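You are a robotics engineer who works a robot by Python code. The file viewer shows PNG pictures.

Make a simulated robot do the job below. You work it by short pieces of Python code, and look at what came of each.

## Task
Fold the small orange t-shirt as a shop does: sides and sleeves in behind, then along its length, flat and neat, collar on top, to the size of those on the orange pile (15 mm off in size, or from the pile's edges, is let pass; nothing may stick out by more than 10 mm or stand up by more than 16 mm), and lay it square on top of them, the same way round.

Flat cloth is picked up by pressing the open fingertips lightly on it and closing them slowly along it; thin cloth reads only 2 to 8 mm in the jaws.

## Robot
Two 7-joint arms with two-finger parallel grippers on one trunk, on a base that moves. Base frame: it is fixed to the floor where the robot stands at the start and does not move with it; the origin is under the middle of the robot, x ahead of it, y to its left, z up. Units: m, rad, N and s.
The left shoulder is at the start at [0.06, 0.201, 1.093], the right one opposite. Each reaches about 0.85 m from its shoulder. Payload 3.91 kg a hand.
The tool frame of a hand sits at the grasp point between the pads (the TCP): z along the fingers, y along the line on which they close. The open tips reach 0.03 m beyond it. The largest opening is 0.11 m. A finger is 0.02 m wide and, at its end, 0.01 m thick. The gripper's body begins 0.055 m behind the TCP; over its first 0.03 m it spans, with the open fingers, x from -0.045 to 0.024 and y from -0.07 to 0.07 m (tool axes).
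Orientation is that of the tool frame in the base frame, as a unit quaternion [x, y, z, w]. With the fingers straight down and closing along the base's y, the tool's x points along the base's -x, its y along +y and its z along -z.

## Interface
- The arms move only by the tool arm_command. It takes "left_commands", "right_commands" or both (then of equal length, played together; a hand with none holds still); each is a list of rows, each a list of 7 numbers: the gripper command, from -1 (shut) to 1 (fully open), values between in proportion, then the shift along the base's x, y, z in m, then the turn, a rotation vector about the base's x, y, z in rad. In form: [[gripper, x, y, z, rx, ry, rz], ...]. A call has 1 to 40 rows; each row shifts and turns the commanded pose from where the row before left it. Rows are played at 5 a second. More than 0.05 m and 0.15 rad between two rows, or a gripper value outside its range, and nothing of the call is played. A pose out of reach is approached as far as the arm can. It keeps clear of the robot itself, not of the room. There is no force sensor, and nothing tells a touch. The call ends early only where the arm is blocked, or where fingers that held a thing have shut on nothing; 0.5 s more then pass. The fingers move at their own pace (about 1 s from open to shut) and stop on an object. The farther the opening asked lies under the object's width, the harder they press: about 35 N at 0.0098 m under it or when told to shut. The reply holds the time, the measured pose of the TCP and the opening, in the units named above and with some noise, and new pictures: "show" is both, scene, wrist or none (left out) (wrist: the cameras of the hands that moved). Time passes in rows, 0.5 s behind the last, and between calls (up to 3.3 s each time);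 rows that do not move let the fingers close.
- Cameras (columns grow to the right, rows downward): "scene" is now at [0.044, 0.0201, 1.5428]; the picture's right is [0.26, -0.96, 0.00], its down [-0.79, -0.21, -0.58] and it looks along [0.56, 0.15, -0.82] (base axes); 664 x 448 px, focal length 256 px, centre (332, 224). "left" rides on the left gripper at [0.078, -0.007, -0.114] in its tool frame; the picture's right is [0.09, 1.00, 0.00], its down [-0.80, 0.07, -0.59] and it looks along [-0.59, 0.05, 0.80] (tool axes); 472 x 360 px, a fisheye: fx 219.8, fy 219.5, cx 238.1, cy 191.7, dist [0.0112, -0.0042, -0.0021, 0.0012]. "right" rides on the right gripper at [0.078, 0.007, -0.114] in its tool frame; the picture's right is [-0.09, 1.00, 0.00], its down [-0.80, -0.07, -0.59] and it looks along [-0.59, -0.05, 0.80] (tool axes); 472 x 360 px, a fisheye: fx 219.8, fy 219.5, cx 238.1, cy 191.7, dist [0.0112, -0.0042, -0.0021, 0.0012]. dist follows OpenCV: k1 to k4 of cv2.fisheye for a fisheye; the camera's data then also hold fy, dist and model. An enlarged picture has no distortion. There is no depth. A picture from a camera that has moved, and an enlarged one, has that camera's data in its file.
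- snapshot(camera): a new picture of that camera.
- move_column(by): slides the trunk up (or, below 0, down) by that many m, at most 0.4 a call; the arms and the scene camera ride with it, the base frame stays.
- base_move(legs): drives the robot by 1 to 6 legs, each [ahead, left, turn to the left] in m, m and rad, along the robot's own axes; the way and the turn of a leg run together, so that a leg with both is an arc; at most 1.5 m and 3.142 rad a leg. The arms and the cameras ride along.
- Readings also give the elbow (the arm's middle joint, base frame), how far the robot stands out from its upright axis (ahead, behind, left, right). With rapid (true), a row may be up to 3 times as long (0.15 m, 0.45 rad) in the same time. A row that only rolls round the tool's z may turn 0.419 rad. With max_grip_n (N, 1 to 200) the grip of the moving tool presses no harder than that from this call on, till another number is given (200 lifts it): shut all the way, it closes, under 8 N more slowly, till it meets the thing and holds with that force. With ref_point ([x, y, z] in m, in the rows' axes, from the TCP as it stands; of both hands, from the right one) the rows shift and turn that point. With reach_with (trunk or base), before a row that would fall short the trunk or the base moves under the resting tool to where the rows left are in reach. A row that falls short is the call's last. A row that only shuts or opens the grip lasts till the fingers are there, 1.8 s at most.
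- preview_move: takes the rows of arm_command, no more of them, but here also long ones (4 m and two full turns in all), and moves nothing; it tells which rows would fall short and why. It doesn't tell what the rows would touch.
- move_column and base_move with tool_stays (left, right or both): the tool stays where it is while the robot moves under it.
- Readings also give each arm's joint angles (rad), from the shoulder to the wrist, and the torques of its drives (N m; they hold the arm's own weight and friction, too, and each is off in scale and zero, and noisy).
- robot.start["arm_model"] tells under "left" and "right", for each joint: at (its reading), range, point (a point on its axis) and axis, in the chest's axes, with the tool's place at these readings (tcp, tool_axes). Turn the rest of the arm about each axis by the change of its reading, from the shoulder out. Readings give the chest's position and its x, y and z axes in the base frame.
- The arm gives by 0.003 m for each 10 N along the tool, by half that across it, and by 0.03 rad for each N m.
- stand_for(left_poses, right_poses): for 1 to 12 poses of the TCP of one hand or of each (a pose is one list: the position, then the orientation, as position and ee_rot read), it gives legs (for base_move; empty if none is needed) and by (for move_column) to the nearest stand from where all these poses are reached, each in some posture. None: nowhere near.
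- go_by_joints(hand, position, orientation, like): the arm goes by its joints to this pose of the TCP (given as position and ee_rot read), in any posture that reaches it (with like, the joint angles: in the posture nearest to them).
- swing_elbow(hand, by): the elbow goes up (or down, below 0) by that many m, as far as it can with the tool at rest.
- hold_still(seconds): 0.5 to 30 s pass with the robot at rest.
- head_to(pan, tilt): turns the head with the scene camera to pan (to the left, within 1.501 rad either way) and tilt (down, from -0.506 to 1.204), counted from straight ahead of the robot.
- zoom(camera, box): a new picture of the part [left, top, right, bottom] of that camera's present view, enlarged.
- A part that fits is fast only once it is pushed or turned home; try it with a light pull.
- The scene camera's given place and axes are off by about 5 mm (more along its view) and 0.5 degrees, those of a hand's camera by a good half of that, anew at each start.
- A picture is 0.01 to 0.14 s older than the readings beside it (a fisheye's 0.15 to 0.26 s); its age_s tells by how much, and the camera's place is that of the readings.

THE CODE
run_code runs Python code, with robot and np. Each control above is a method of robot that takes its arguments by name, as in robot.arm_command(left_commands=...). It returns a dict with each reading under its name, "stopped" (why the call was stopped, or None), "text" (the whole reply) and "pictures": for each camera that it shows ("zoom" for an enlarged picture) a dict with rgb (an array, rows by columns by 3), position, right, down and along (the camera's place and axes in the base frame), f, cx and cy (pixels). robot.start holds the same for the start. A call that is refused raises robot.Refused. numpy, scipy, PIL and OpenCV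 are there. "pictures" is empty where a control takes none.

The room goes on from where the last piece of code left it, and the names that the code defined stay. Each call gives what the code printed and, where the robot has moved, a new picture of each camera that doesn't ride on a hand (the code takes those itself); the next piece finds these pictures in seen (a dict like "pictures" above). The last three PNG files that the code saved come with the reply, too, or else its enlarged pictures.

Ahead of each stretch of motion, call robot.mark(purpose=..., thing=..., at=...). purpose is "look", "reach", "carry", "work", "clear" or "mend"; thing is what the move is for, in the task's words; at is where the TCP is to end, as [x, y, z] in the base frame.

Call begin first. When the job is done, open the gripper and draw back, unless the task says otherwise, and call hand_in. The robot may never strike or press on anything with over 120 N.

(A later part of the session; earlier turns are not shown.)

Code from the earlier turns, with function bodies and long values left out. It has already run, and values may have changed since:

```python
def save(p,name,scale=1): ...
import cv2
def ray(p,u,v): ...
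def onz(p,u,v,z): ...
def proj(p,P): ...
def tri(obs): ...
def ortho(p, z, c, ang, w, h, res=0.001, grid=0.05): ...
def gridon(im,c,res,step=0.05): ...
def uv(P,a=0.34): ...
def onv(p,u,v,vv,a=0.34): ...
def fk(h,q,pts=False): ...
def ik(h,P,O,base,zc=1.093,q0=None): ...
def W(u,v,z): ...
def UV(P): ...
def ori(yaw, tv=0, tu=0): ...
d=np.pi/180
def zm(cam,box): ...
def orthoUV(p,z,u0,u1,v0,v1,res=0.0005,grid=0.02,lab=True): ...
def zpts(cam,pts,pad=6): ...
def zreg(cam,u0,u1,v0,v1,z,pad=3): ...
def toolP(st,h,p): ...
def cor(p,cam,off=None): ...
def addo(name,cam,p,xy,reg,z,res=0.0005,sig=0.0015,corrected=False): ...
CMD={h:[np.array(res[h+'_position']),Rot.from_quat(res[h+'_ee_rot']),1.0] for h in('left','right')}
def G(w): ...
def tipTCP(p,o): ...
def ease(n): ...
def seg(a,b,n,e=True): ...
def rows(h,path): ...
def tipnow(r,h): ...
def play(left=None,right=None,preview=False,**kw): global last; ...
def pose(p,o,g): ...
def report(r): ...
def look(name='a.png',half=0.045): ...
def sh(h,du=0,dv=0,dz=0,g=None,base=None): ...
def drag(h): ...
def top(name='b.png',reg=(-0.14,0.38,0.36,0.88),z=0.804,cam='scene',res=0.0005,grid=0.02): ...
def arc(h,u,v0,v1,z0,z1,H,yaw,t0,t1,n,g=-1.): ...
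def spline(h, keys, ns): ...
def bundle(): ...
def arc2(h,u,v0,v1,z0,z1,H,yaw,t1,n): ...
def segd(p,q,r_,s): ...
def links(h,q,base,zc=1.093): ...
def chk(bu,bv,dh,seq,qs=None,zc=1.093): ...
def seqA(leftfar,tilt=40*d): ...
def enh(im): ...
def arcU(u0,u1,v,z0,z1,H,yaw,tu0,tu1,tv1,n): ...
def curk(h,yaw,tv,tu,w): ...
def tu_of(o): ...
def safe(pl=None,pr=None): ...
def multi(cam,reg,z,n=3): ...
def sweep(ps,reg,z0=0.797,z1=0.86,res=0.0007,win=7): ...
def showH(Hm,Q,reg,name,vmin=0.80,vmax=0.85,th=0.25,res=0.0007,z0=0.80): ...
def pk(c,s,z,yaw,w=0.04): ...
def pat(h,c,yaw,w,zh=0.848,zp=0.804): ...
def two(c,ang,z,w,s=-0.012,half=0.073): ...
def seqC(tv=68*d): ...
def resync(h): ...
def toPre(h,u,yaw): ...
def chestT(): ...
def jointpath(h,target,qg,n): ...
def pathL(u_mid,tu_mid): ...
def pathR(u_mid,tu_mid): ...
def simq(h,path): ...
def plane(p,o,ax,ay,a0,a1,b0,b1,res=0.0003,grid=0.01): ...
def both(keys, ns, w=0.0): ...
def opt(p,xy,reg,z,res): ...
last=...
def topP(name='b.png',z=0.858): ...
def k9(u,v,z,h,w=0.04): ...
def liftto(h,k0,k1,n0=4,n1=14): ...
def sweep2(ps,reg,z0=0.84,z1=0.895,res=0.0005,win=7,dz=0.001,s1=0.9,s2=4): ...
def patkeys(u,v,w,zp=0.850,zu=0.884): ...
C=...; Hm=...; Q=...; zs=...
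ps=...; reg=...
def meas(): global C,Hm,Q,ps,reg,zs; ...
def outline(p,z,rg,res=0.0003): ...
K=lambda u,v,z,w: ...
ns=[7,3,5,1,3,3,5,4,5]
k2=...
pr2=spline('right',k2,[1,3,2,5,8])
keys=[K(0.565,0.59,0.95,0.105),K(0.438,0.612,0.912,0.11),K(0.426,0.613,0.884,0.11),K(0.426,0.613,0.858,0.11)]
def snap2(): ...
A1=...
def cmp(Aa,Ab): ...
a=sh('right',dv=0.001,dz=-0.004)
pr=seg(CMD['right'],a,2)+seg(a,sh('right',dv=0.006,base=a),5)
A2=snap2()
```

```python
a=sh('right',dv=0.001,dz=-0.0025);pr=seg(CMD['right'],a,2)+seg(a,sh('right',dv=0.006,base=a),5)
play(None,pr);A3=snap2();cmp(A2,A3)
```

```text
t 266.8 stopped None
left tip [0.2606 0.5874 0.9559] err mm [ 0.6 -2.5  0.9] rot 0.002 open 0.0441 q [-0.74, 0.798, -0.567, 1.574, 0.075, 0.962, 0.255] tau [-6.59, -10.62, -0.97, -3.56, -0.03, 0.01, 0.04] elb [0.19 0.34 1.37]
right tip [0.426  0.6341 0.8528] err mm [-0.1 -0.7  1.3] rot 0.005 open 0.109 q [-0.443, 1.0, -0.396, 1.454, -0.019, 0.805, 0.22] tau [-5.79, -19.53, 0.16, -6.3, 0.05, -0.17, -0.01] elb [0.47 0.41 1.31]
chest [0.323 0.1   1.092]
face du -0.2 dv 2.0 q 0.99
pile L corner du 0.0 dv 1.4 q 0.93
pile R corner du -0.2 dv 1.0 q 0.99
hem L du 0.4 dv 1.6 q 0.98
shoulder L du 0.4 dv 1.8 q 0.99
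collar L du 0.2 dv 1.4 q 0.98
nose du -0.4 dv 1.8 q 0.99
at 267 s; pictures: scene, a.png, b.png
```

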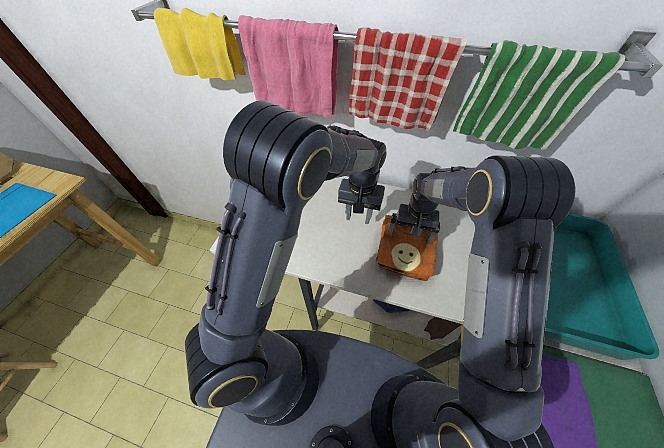

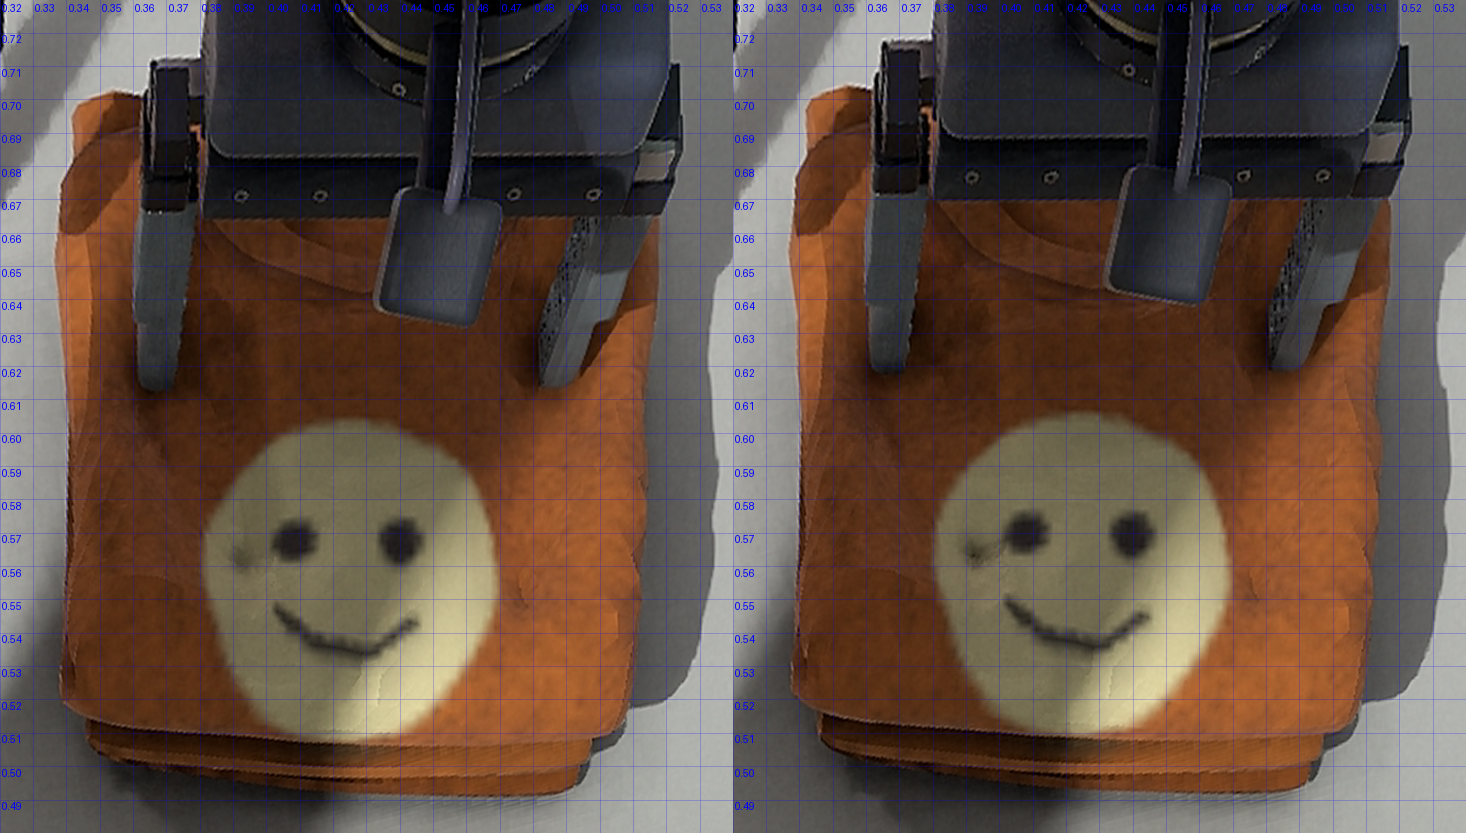

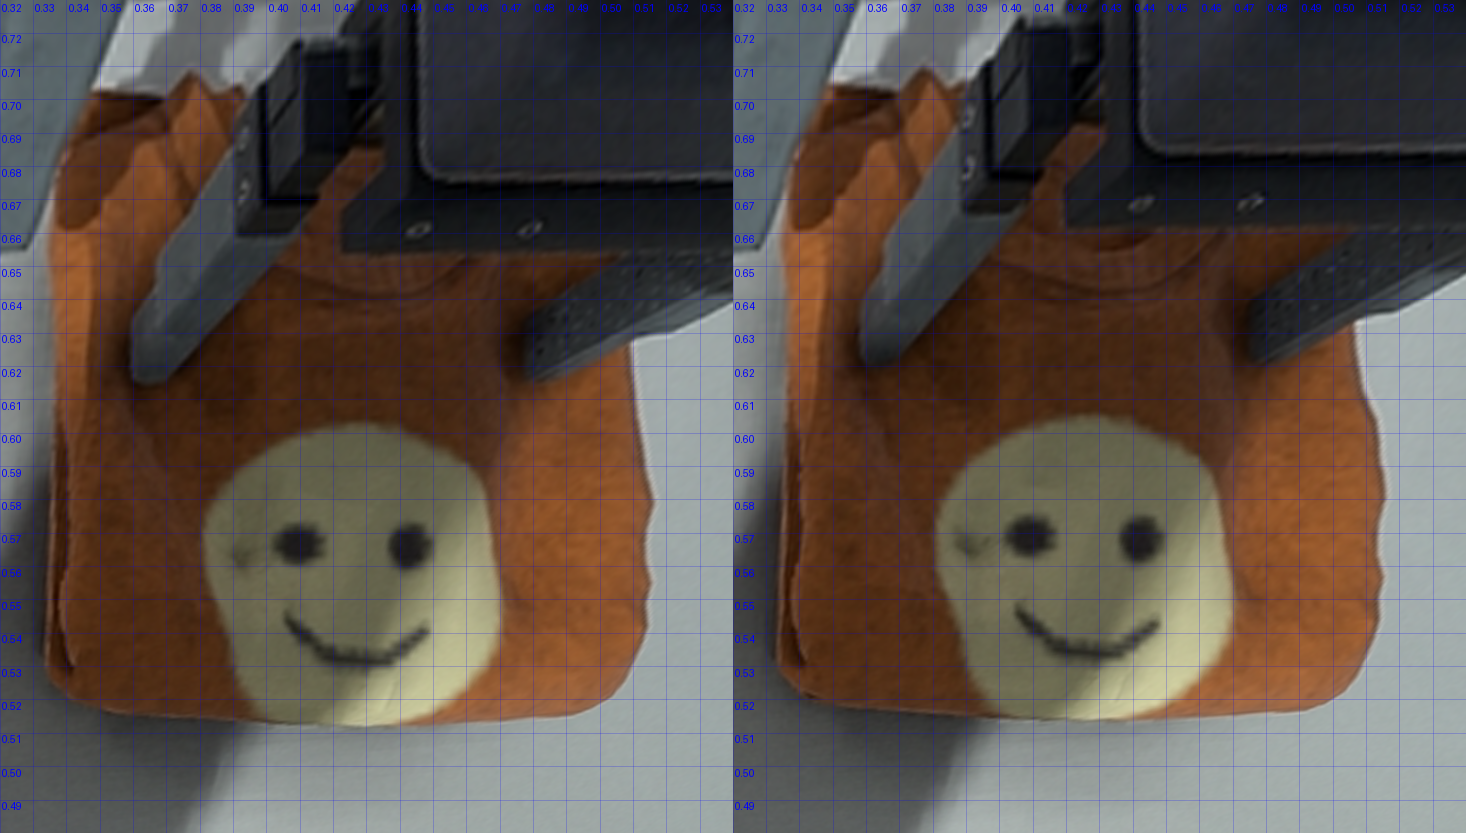

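```python
tl=7*d
KL=lambda u,v,z,w,tv=0:(u,v,z,0,tv,tl,w)
KR=lambda u,v,z,w,tv=0:(u,v,z,0,tv,-tl,w)
c=curk('right',0,0,0,0.11)
pr=spline('right',[c,K(c[0],c[1],0.888,0.11),KR(0.503,0.652,0.892,0.045),KR(0.504,0.655,0.88,0.04)],[4,7,3])
pl=spline('left',[K(0.26,0.59,0.955,0.044),K(0.262,0.592,0.953,0.044),KL(0.340,0.652,0.895,0.04),KL(0.3475,0.655,0.88,0.04)],[4,7,3])
extL=[pose(k[:3],ori(*k[3:6]),G(k[6])) for k in(KL(0.3475,0.655,0.855,0.04),KL(0.3475,0.668,0.885,0.0,15*d),KL(0.352,0.668,0.857,0.0))]
extR=[pose(k[:3],ori(*k[3:6]),G(k[6])) for k in(KR(0.504,0.655,0.855,0.04),KR(0.504,0.668,0.885,0.0,15*d),KR(0.50,0.668,0.857,0.0))]
if safe(pl+extL,pr+extR):
    robot.mark(purpose='mend',thing='top half of the folded orange t-shirt',at=list(extR[0][0]))
    play(pl,pr);look('c.png',half=0.06)
    rg=(0.32,0.54,0.48,0.73);B0=[multi(c,rg,0.86,4) for c in('scene','left','right')]
    save(np.hstack([orthoUV(p,0.864,*rg,res=0.0004,grid=0.01) for p in B0]),'a.png')
```

```text
every row is in reach
t 270.2 stopped None
left tip [0.3485 0.6521 0.8806] err mm [ 1.1 -3.   0.6] rot 0.005 open 0.0412 q [-0.604, 1.11, -0.422, 1.239, 0.202, 0.927, 0.264] tau [-8.18, -14.6, -0.68, -3.5, 0.09, -0.11, -0.03] elb [0.23 0.41 1.29]
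right tip [0.5044 0.6548 0.8806] err mm [ 0.3 -0.1  0.6] rot 0.005 open 0.0397 q [-0.208, 0.88, -0.326, 1.407, 0.023, 0.881, -0.026] tau [-5.72, -20.71, 0.65, -6.66, 0.25, 0.01, -0.03] elb [0.55 0.41 1.31]
chest [0.323 0.101 1.092]
at 270 s; pictures: scene, c.png, a.png
```

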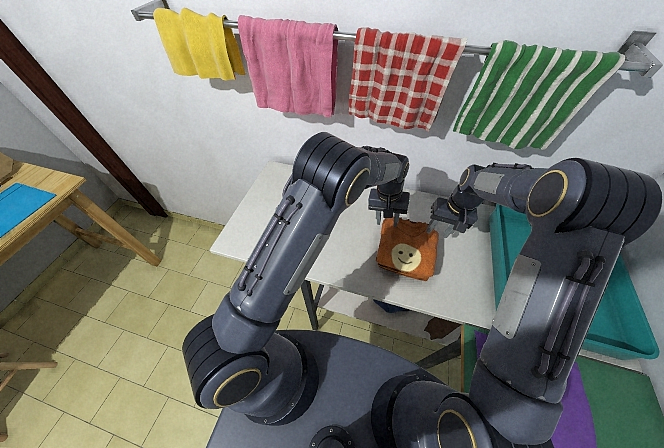

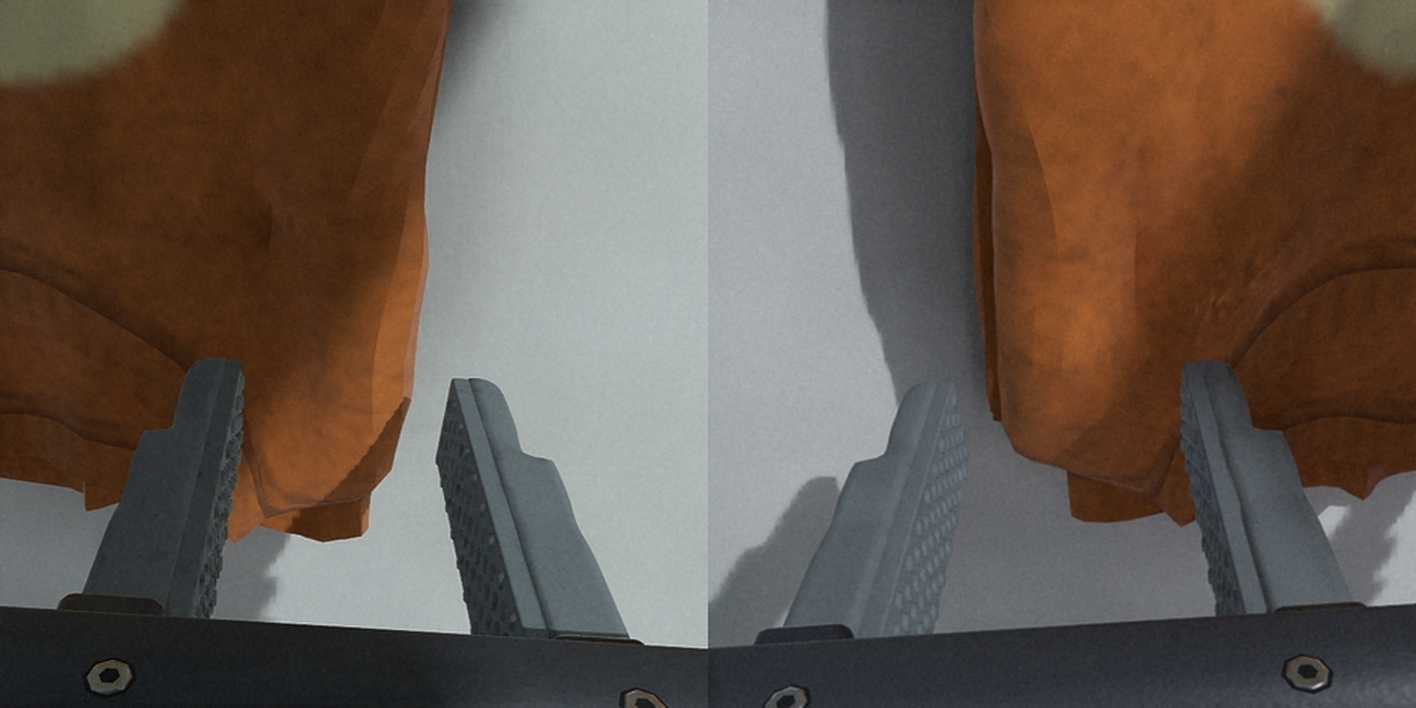

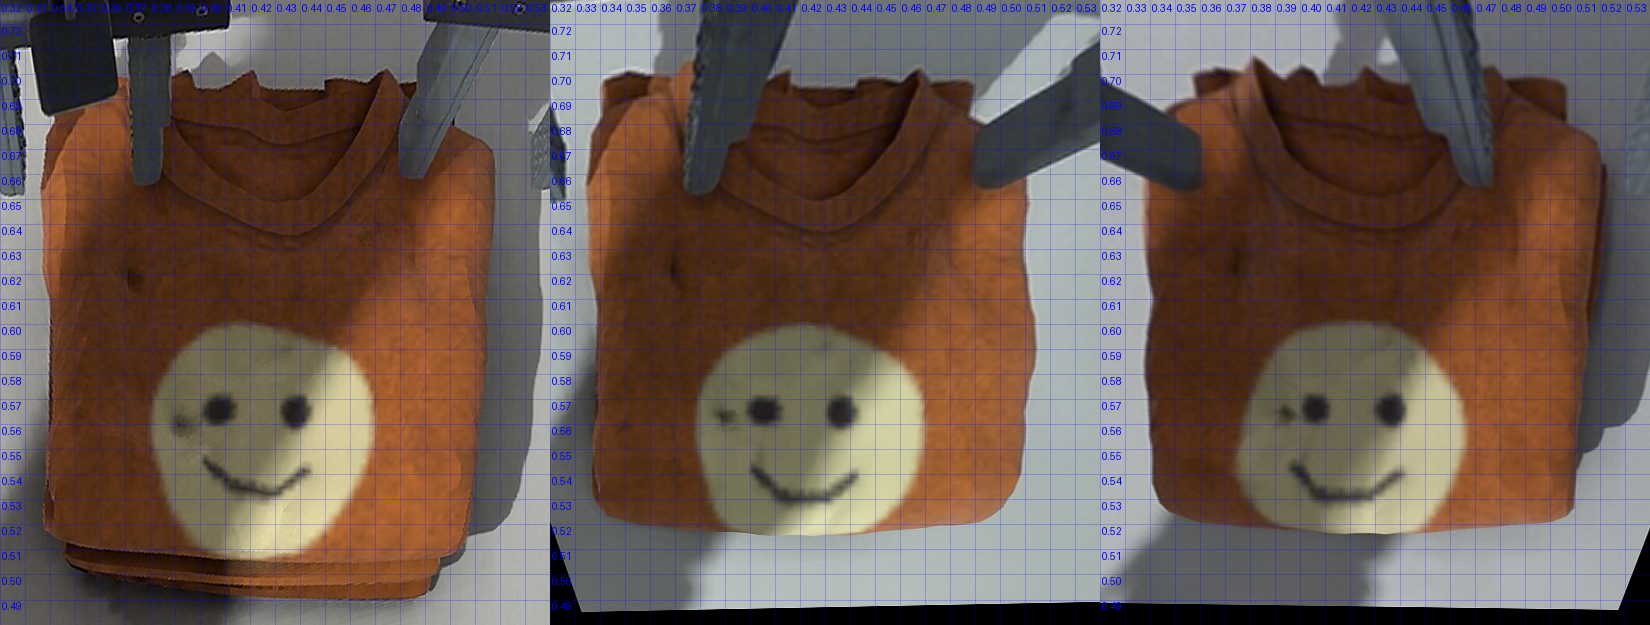

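```python
pl=spline('left',[KL(0.3475,0.655,0.88,0.04),KL(0.3465,0.659,0.8545,0.036),KL(0.3465,0.659,0.8542,0.012),KL(0.3465,0.659,0.8542,0.0),KL(0.3465,0.659,0.8543,0.0)],[5,5,2,2])
pr=spline('right',[KR(0.504,0.655,0.88,0.04),KR(0.5035,0.655,0.8535,0.038),KR(0.5035,0.655,0.853,0.012),KR(0.5035,0.655,0.853,0.0),KR(0.5035,0.655,0.8531,0.0)],[5,5,2,2])
if safe(pl,pr):
    play(pl,pr,max_grip_n=15);look('b.png',half=0.05)
    if not last['stopped'] and min(last['left_opening'],last['right_opening'])>0.0012:
        pl=spline('left',[KL(0.3465,0.659,0.8543,0.0),KL(0.3465,0.659,0.872,0.0,7*d)],[5])
        pr=spline('right',[KR(0.5035,0.655,0.8531,0.0),KR(0.5035,0.655,0.872,0.0,7*d)],[5])
        play(pl,pr);look('c.png',half=0.06)
    rg=(0.32,0.54,0.48,0.73);B1=[multi(c,rg,0.86,4) for c in('scene','left','right')]
    save(np.hstack([orthoUV(p,0.864,*rg,res=0.0004,grid=0.01) for p in B1]),'a.png')
```

```text
every row is in reach
t 276.6 stopped None
left tip [0.3472 0.6564 0.855 ] err mm [ 0.7 -2.5  0.7] rot 0.004 open 0.0038 q [-0.572, 1.161, -0.407, 1.22, 0.206, 0.894, 0.248] tau [-7.67, -14.28, -1.31, -3.3, -0.12, -0.01, 0.04] elb [0.23 0.42 1.28]
right tip [0.5041 0.6541 0.8545] err mm [ 0.7 -0.8  1.4] rot 0.003 open 0.0032 q [-0.182, 0.923, -0.314, 1.415, 0.031, 0.822, -0.037] tau [-6.06, -20.23, 0.34, -5.94, 0.0, -0.04, -0.02] elb [0.55 0.42 1.3 ]
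chest [0.324 0.101 1.092]
t 278.1 stopped None
left tip [0.3479 0.6564 0.8729] err mm [ 1.5 -2.5  0.9] rot 0.004 open 0.0038 q [-0.641, 1.084, -0.436, 1.353, 0.187, 0.737, 0.264] tau [-6.83, -13.27, -1.3, -3.69, -0.05, -0.04, -0.01] elb [0.24 0.4  1.3 ]
right tip [0.5041 0.6542 0.8728] err mm [ 0.6 -0.7  0.8] rot 0.006 open 0.0032 q [-0.213, 0.834, -0.323, 1.538, 0.017, 0.674, -0.037] tau [-5.25, -19.09, 0.5, -6.38, 0.03, -0.09, -0.08] elb [0.55 0.4  1.32]
chest [0.324 0.101 1.092]
at 278 s; pictures: scene, b.png, c.png, a.png
```

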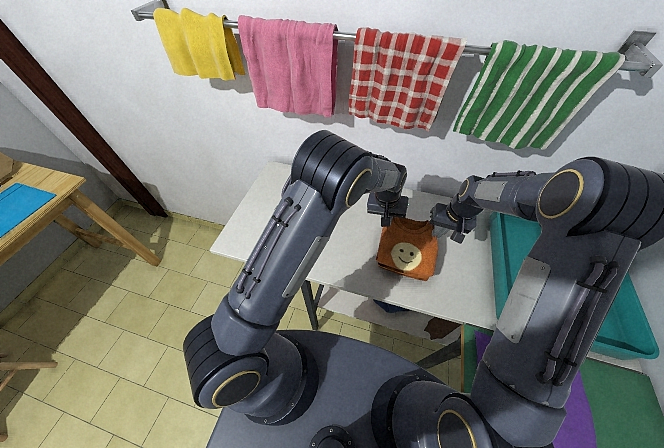

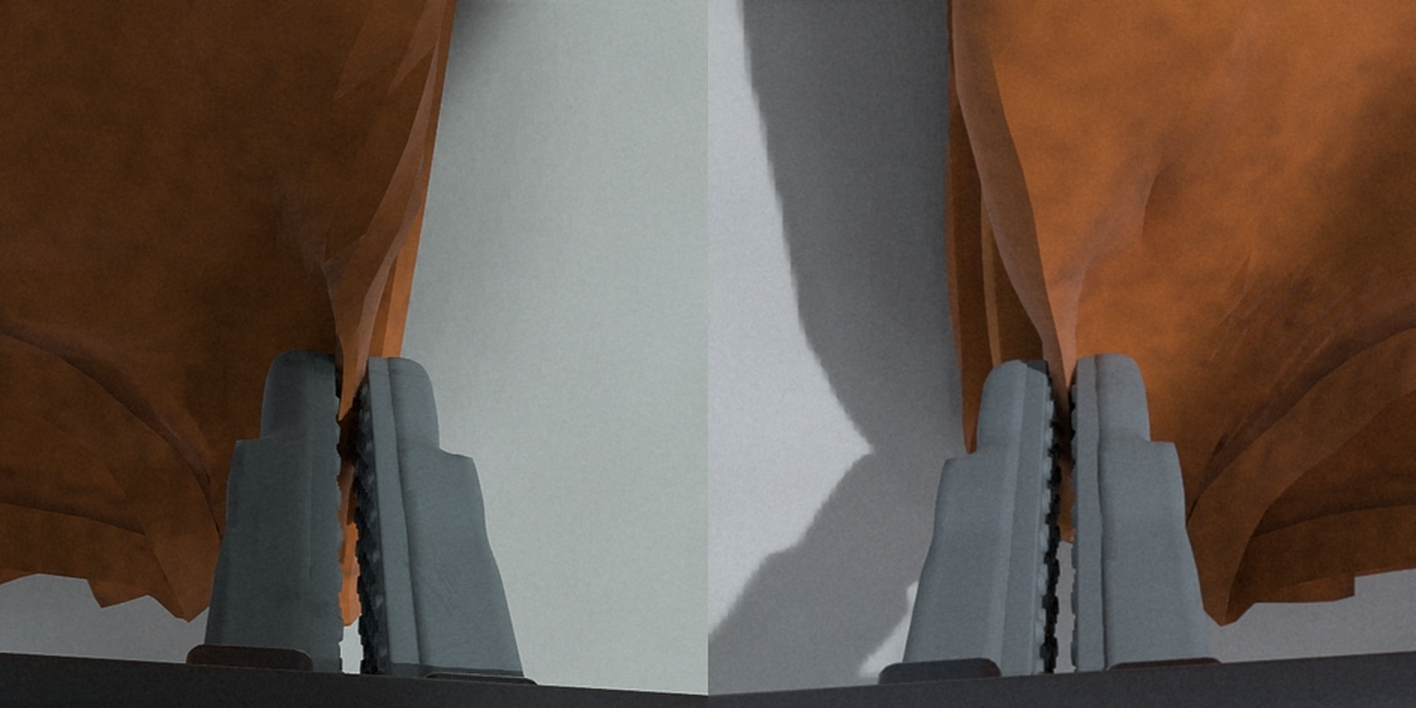

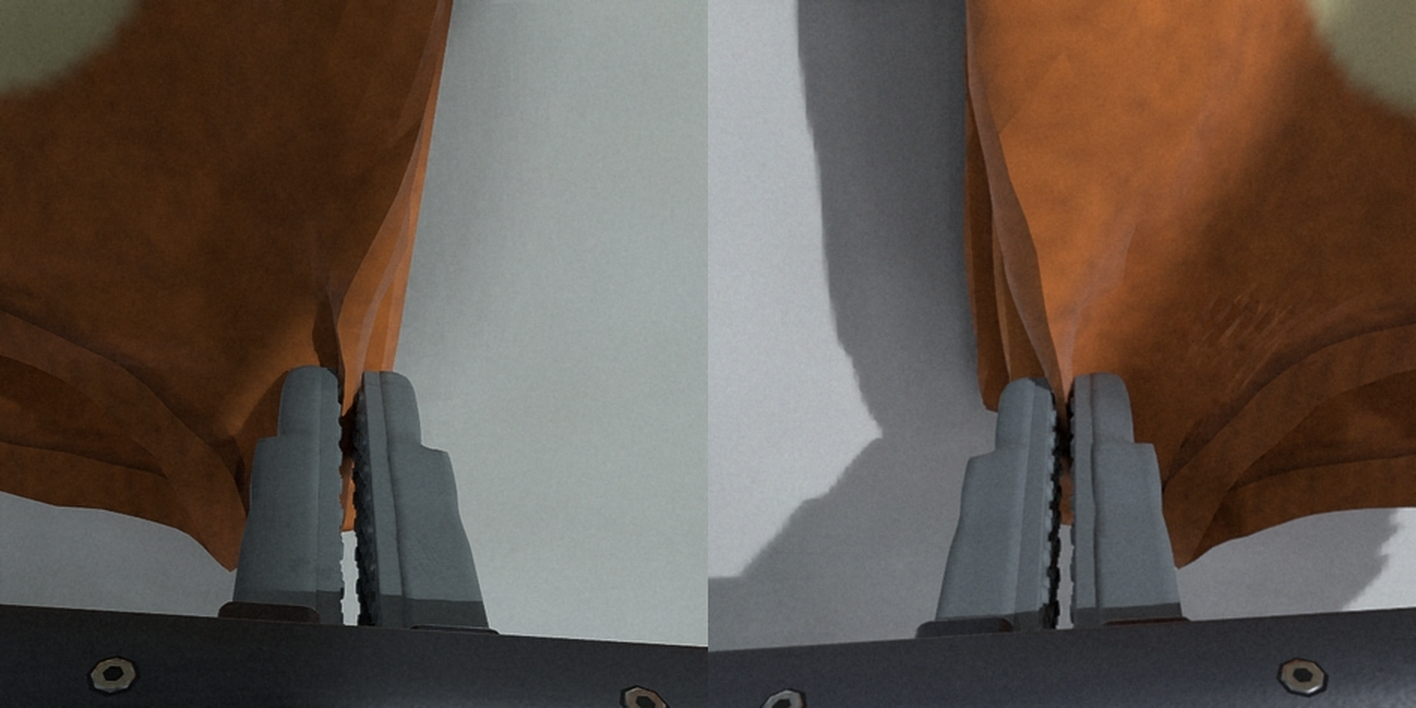

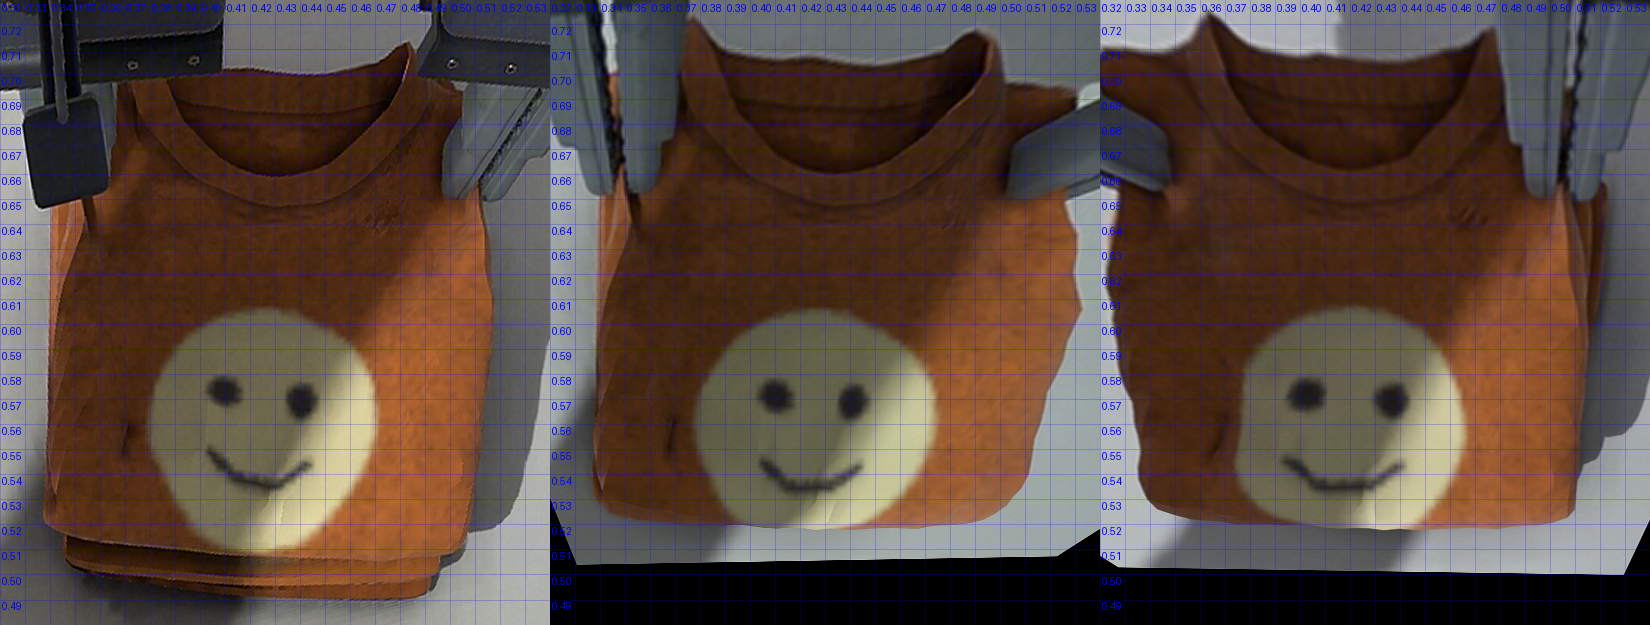

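```python
def trk(Aa,Ab,items):
    for nm,box,ci in items:
        t=cv2.cvtColor(orthoUV(Aa[ci],0.86,*box,res=0.0002,grid=0),cv2.COLOR_RGB2GRAY);m=0.02
        s=cv2.cvtColor(orthoUV(Ab[ci],0.86,box[0]-0.004,box[1]+0.004,box[2]-0.004,box[3]+m,res=0.0002,grid=0),cv2.COLOR_RGB2GRAY)
        r=cv2.matchTemplate(s,t,cv2.TM_CCOEFF_NORMED);y,x=np.unravel_index(r.argmax(),r.shape)
        print(nm,'du %.1f dv %.1f q %.2f'%(x*0.2-4,m*1000-y*0.2,r.max()))
IT=(('face',(0.395,0.455,0.525,0.585),0),('mouth',(0.40,0.45,0.527,0.552),0),('pile L corner',(0.34,0.37,0.492,0.508),0),('pile R corner',(0.475,0.505,0.486,0.502),0),('nose corner L',(0.332,0.346,0.513,0.53),0),('nose corner R',(0.499,0.514,0.507,0.522),0))
pl=spline('left',[KL(0.3465,0.659,0.872,0.0,7*d),KL(0.3465,0.666,0.886,0.0,13*d)],[7])
pr=spline('right',[KR(0.5035,0.655,0.872,0.0,7*d),KR(0.5035,0.663,0.886,0.0,13*d)],[7])
if safe(pl,pr):
    play(pl,pr)
    rg=(0.32,0.54,0.48,0.73);B2=[multi(c,rg,0.86,4) for c in('scene','left','right')]
    trk(B0,B1,IT);print();trk(B0,B2,IT)
    save(np.hstack([orthoUV(p,0.864,*rg,res=0.0004,grid=0.01) for p in B2]),'a.png');look('c.png',half=0.06)
    save(np.hstack([orthoUV(p[0],0.86,0.32,0.54,0.48,0.62,res=0.0003,grid=0.01) for p in (B0,B2)]),'b.png')
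```

```text
every row is in reach
t 279.8 stopped None
left tip [0.3472 0.6625 0.8862] err mm [ 0.6 -3.5  0.2] rot 0.003 open 0.0038 q [-0.684, 1.04, -0.463, 1.433, 0.171, 0.613, 0.274] tau [-7.38, -13.43, -1.67, -3.31, -0.12, -0.23, 0.0] elb [0.24 0.38 1.32]
right tip [0.5042 0.6629 0.8869] err mm [ 0.6 -0.1  1. ] rot 0.004 open 0.0032 q [-0.232, 0.784, -0.328, 1.606, 0.005, 0.553, -0.04] tau [-5.91, -19.03, 0.13, -5.85, -0.1, -0.29, 0.03] elb [0.56 0.39 1.34]
chest [0.324 0.1   1.092]
face du 3.0 dv 3.6 q 0.92
mouth du 1.8 dv 3.0 q 0.93
pile L corner du 0.0 dv 0.0 q 0.99
pile R corner du 0.0 dv 0.0 q 1.00
nose corner L du 0.4 dv 2.8 q 0.67
nose corner R du 0.4 dv 1.0 q 0.96

face du 4.0 dv 14.8 q 0.74
mouth du 4.0 dv 13.8 q 0.75
pile L corner du 0.2 dv 0.0 q 0.97
pile R corner du 0.0 dv 0.0 q 0.99
nose corner L du 0.4 dv 20.0 q 0.55
nose corner R du 3.2 dv 10.2 q 0.89
at 280 s; pictures: scene, a.png, c.png, b.png
```

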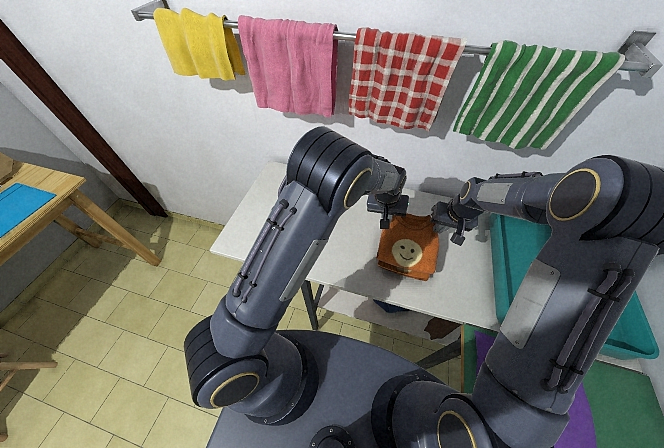

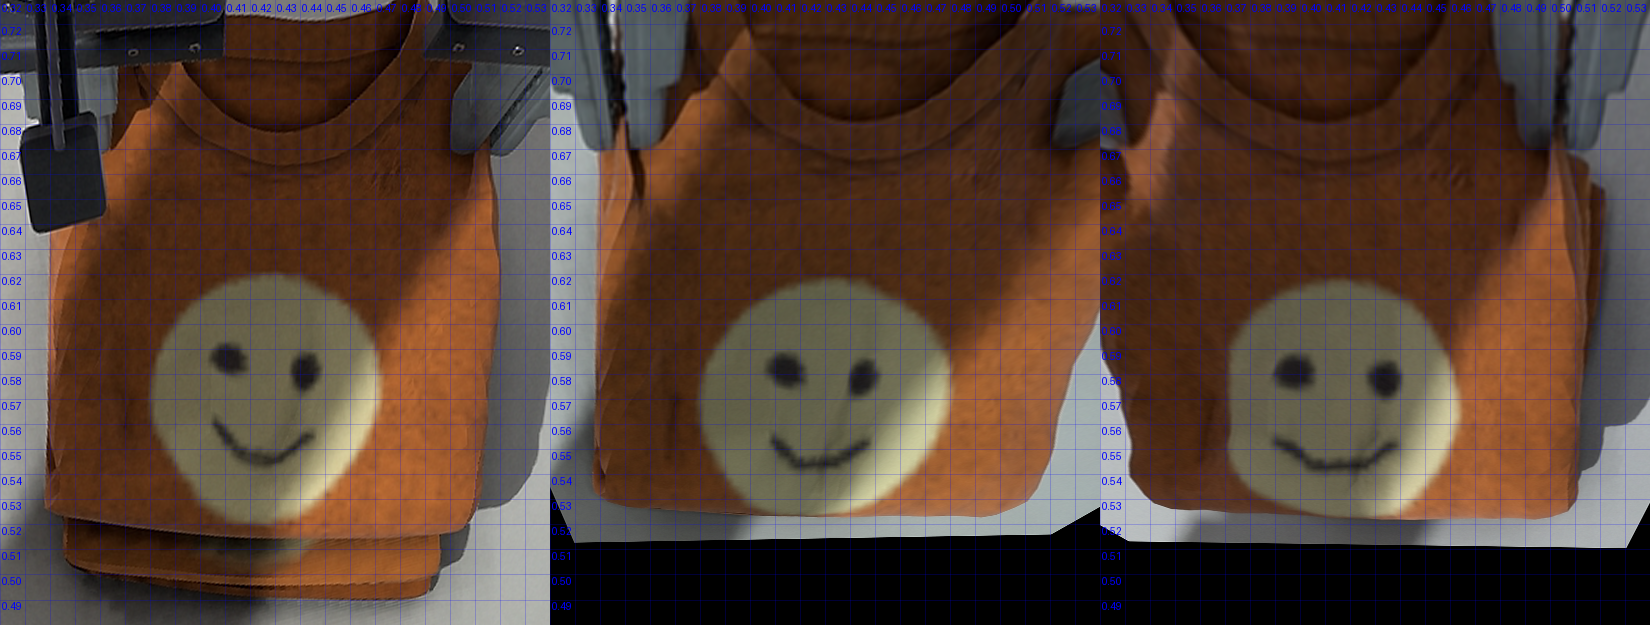

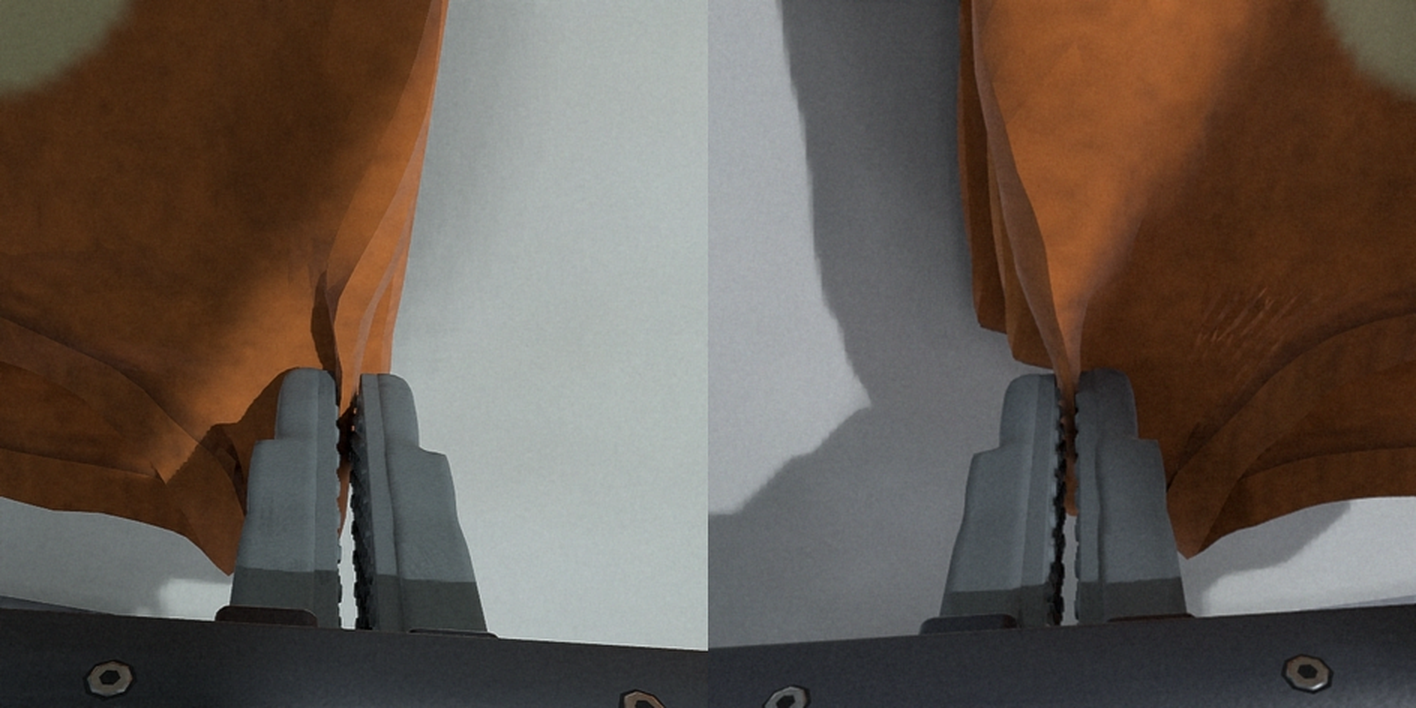

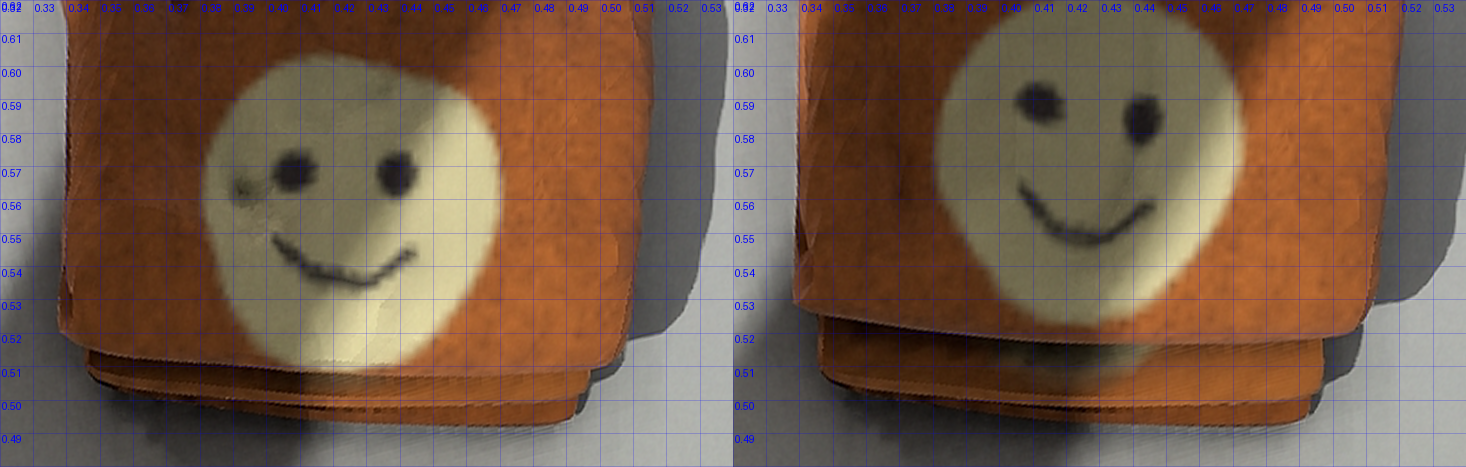

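```python
pl=spline('left',[KL(0.3465,0.666,0.886,0.0,13*d),KL(0.348,0.6695,0.870,0.0,7*d),KL(0.3525,0.671,0.856,0.0,0)],[5,5])
pr=spline('right',[KR(0.5035,0.663,0.886,0.0,13*d),KR(0.502,0.667,0.869,0.0,7*d),KR(0.4985,0.669,0.8545,0.0,0)],[5,5])
if safe(pl,pr):
    play(pl,pr)
    rg=(0.32,0.54,0.48,0.74);B3=[multi(c,rg,0.86,4) for c in('scene','left','right')]
    trk(B0,B3,IT)
    save(np.hstack([orthoUV(p,0.862,*rg,res=0.0004,grid=0.01) for p in B3]),'a.png');look('c.png',half=0.06)
```

```text
every row is in reach
t 282.8 stopped None
left tip [0.3531 0.6679 0.8573] err mm [ 0.6 -3.1  1.3] rot 0.003 open 0.0038 q [-0.564, 1.187, -0.403, 1.152, 0.201, 0.93, 0.267] tau [-8.91, -14.75, -0.66, -3.22, 0.06, -0.13, 0.03] elb [0.24 0.42 1.27]
right tip [0.4996 0.6685 0.8555] err mm [ 1.1 -0.6  1. ] rot 0.002 open 0.0032 q [-0.18, 0.956, -0.307, 1.346, 0.03, 0.86, -0.024] tau [-6.24, -21.47, 0.72, -5.8, 0.23, -0.13, -0.05] elb [0.55 0.43 1.29]
chest [0.324 0.101 1.092]
face du 3.2 dv 16.2 q 0.95
mouth du 2.4 dv 15.8 q 0.96
pile L corner du -0.6 dv 0.4 q 0.94
pile R corner du 0.0 dv 0.2 q 0.98
nose corner L du -3.4 dv 12.8 q 0.53
nose corner R du 3.2 dv 12.0 q 0.87
at 283 s; pictures: scene, a.png, c.png
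```

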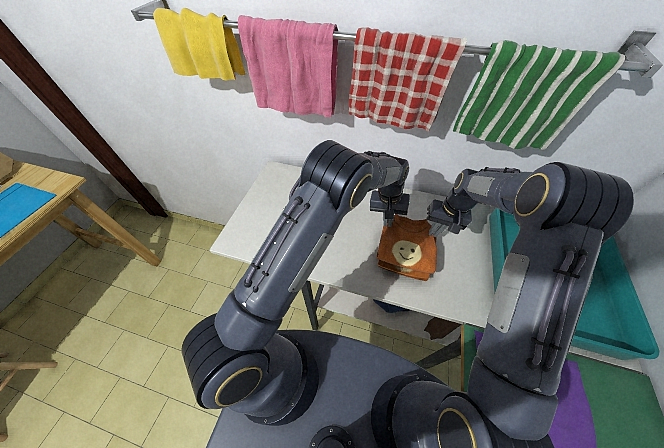

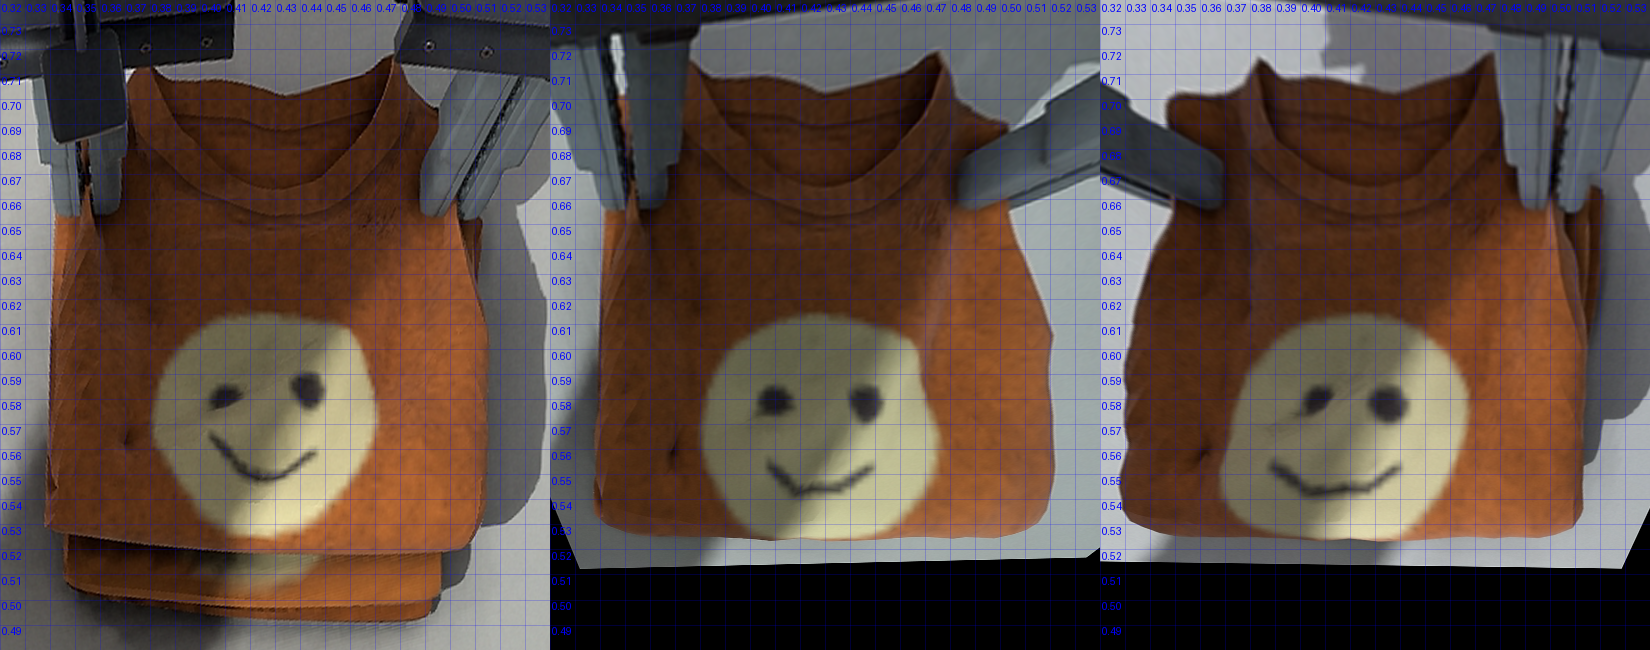

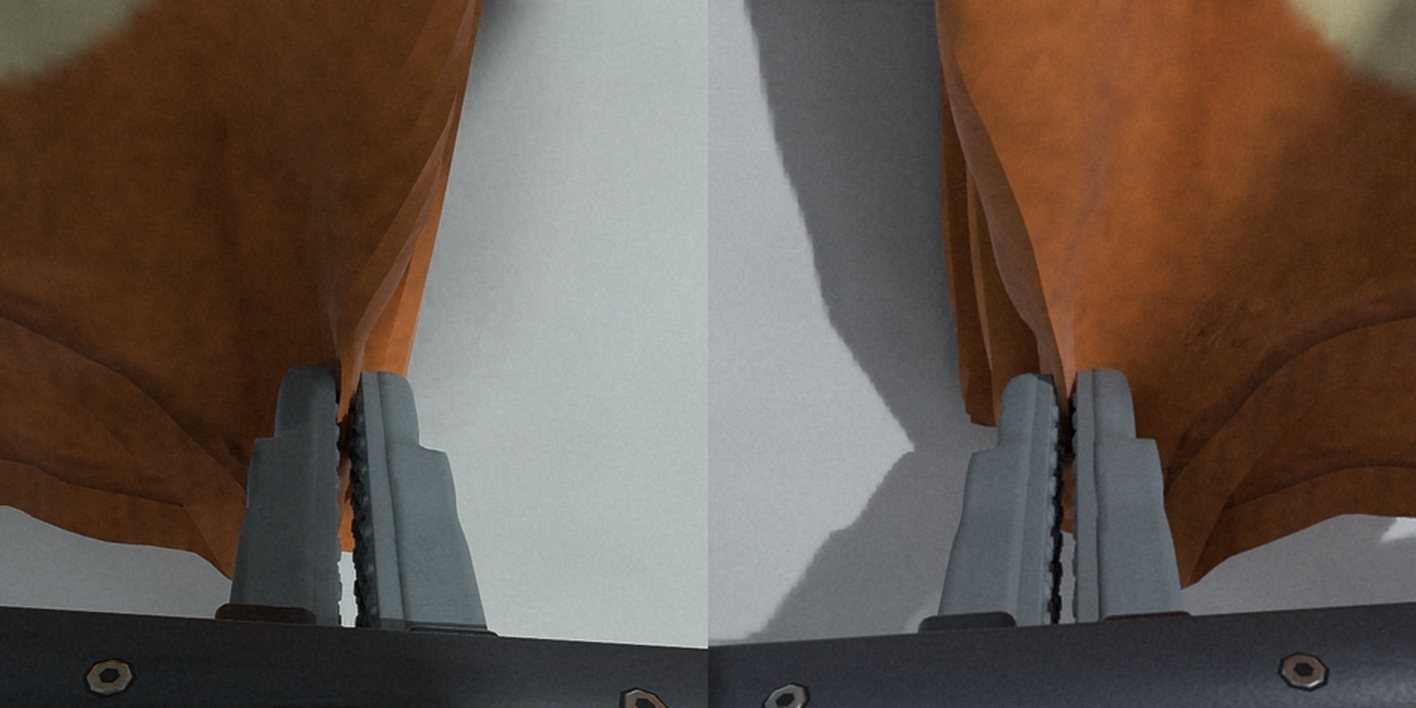

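```python
robot.mark(purpose='clear',thing='folded orange t-shirt',at=list(W(0.565,0.59,0.98)))
pl=spline('left',[KL(0.3525,0.671,0.856,0.0),KL(0.3515,0.671,0.8565,0.016),KL(0.350,0.671,0.858,0.03),KL(0.349,0.671,0.893,0.034),K(0.27,0.595,0.955,0.07)],[3,3,5,7])
pr=spline('right',[KR(0.4985,0.669,0.8545,0.0),KR(0.4995,0.669,0.855,0.016),KR(0.501,0.669,0.857,0.032),KR(0.502,0.669,0.893,0.036),K(0.565,0.595,0.95,0.07)],[3,3,5,7])
def meas():
    global ps,zs,C,Hm,Q,reg
    reg=(0.325,0.53,0.50,0.73)
    ps=[multi(c,reg,0.86,10) for c in('scene','left','right')]
    save(orthoUV(ps[0],0.860,0.32,0.56,0.48,0.73,res=0.00025,grid=0.01),'b.png')
    zs,C=sweep2(ps,reg,z0=0.845,z1=0.89,res=0.0007,win=6,s1=1.2,s2=5)
    Hm=zs[C.argmax(0)];Q=C.max(0);showH(Hm,Q,reg,'c.png',0.845,0.885,th=0.15)
    save(np.hstack([orthoUV(p,0.866,*reg,res=0.0004,grid=0.02) for p in ps]),'a.png')
if safe(pl,pr):
    play(pl,pr);meas()
```

```text
every row is in reach
t 286.9 stopped None
left tip [0.2703 0.5923 0.9559] err mm [ 0.2 -2.7  0.9] rot 0.006 open 0.0699 q [-0.737, 0.817, -0.552, 1.545, 0.079, 0.97, 0.274] tau [-6.18, -10.47, -0.73, -3.73, 0.01, 0.07, -0.01] elb [0.2  0.34 1.37]
right tip [0.5661 0.5944 0.9507] err mm [ 1.3 -0.6  0.7] rot 0.006 open 0.0699 q [-0.309, 0.613, -0.459, 1.627, -0.11, 0.929, -0.009] tau [-4.61, -15.15, 0.59, -6.72, 0.11, 0.03, -0.01] elb [0.56 0.34 1.37]
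chest [0.323 0.1   1.092]
at 287 s; pictures: scene, b.png, c.png, a.png
```

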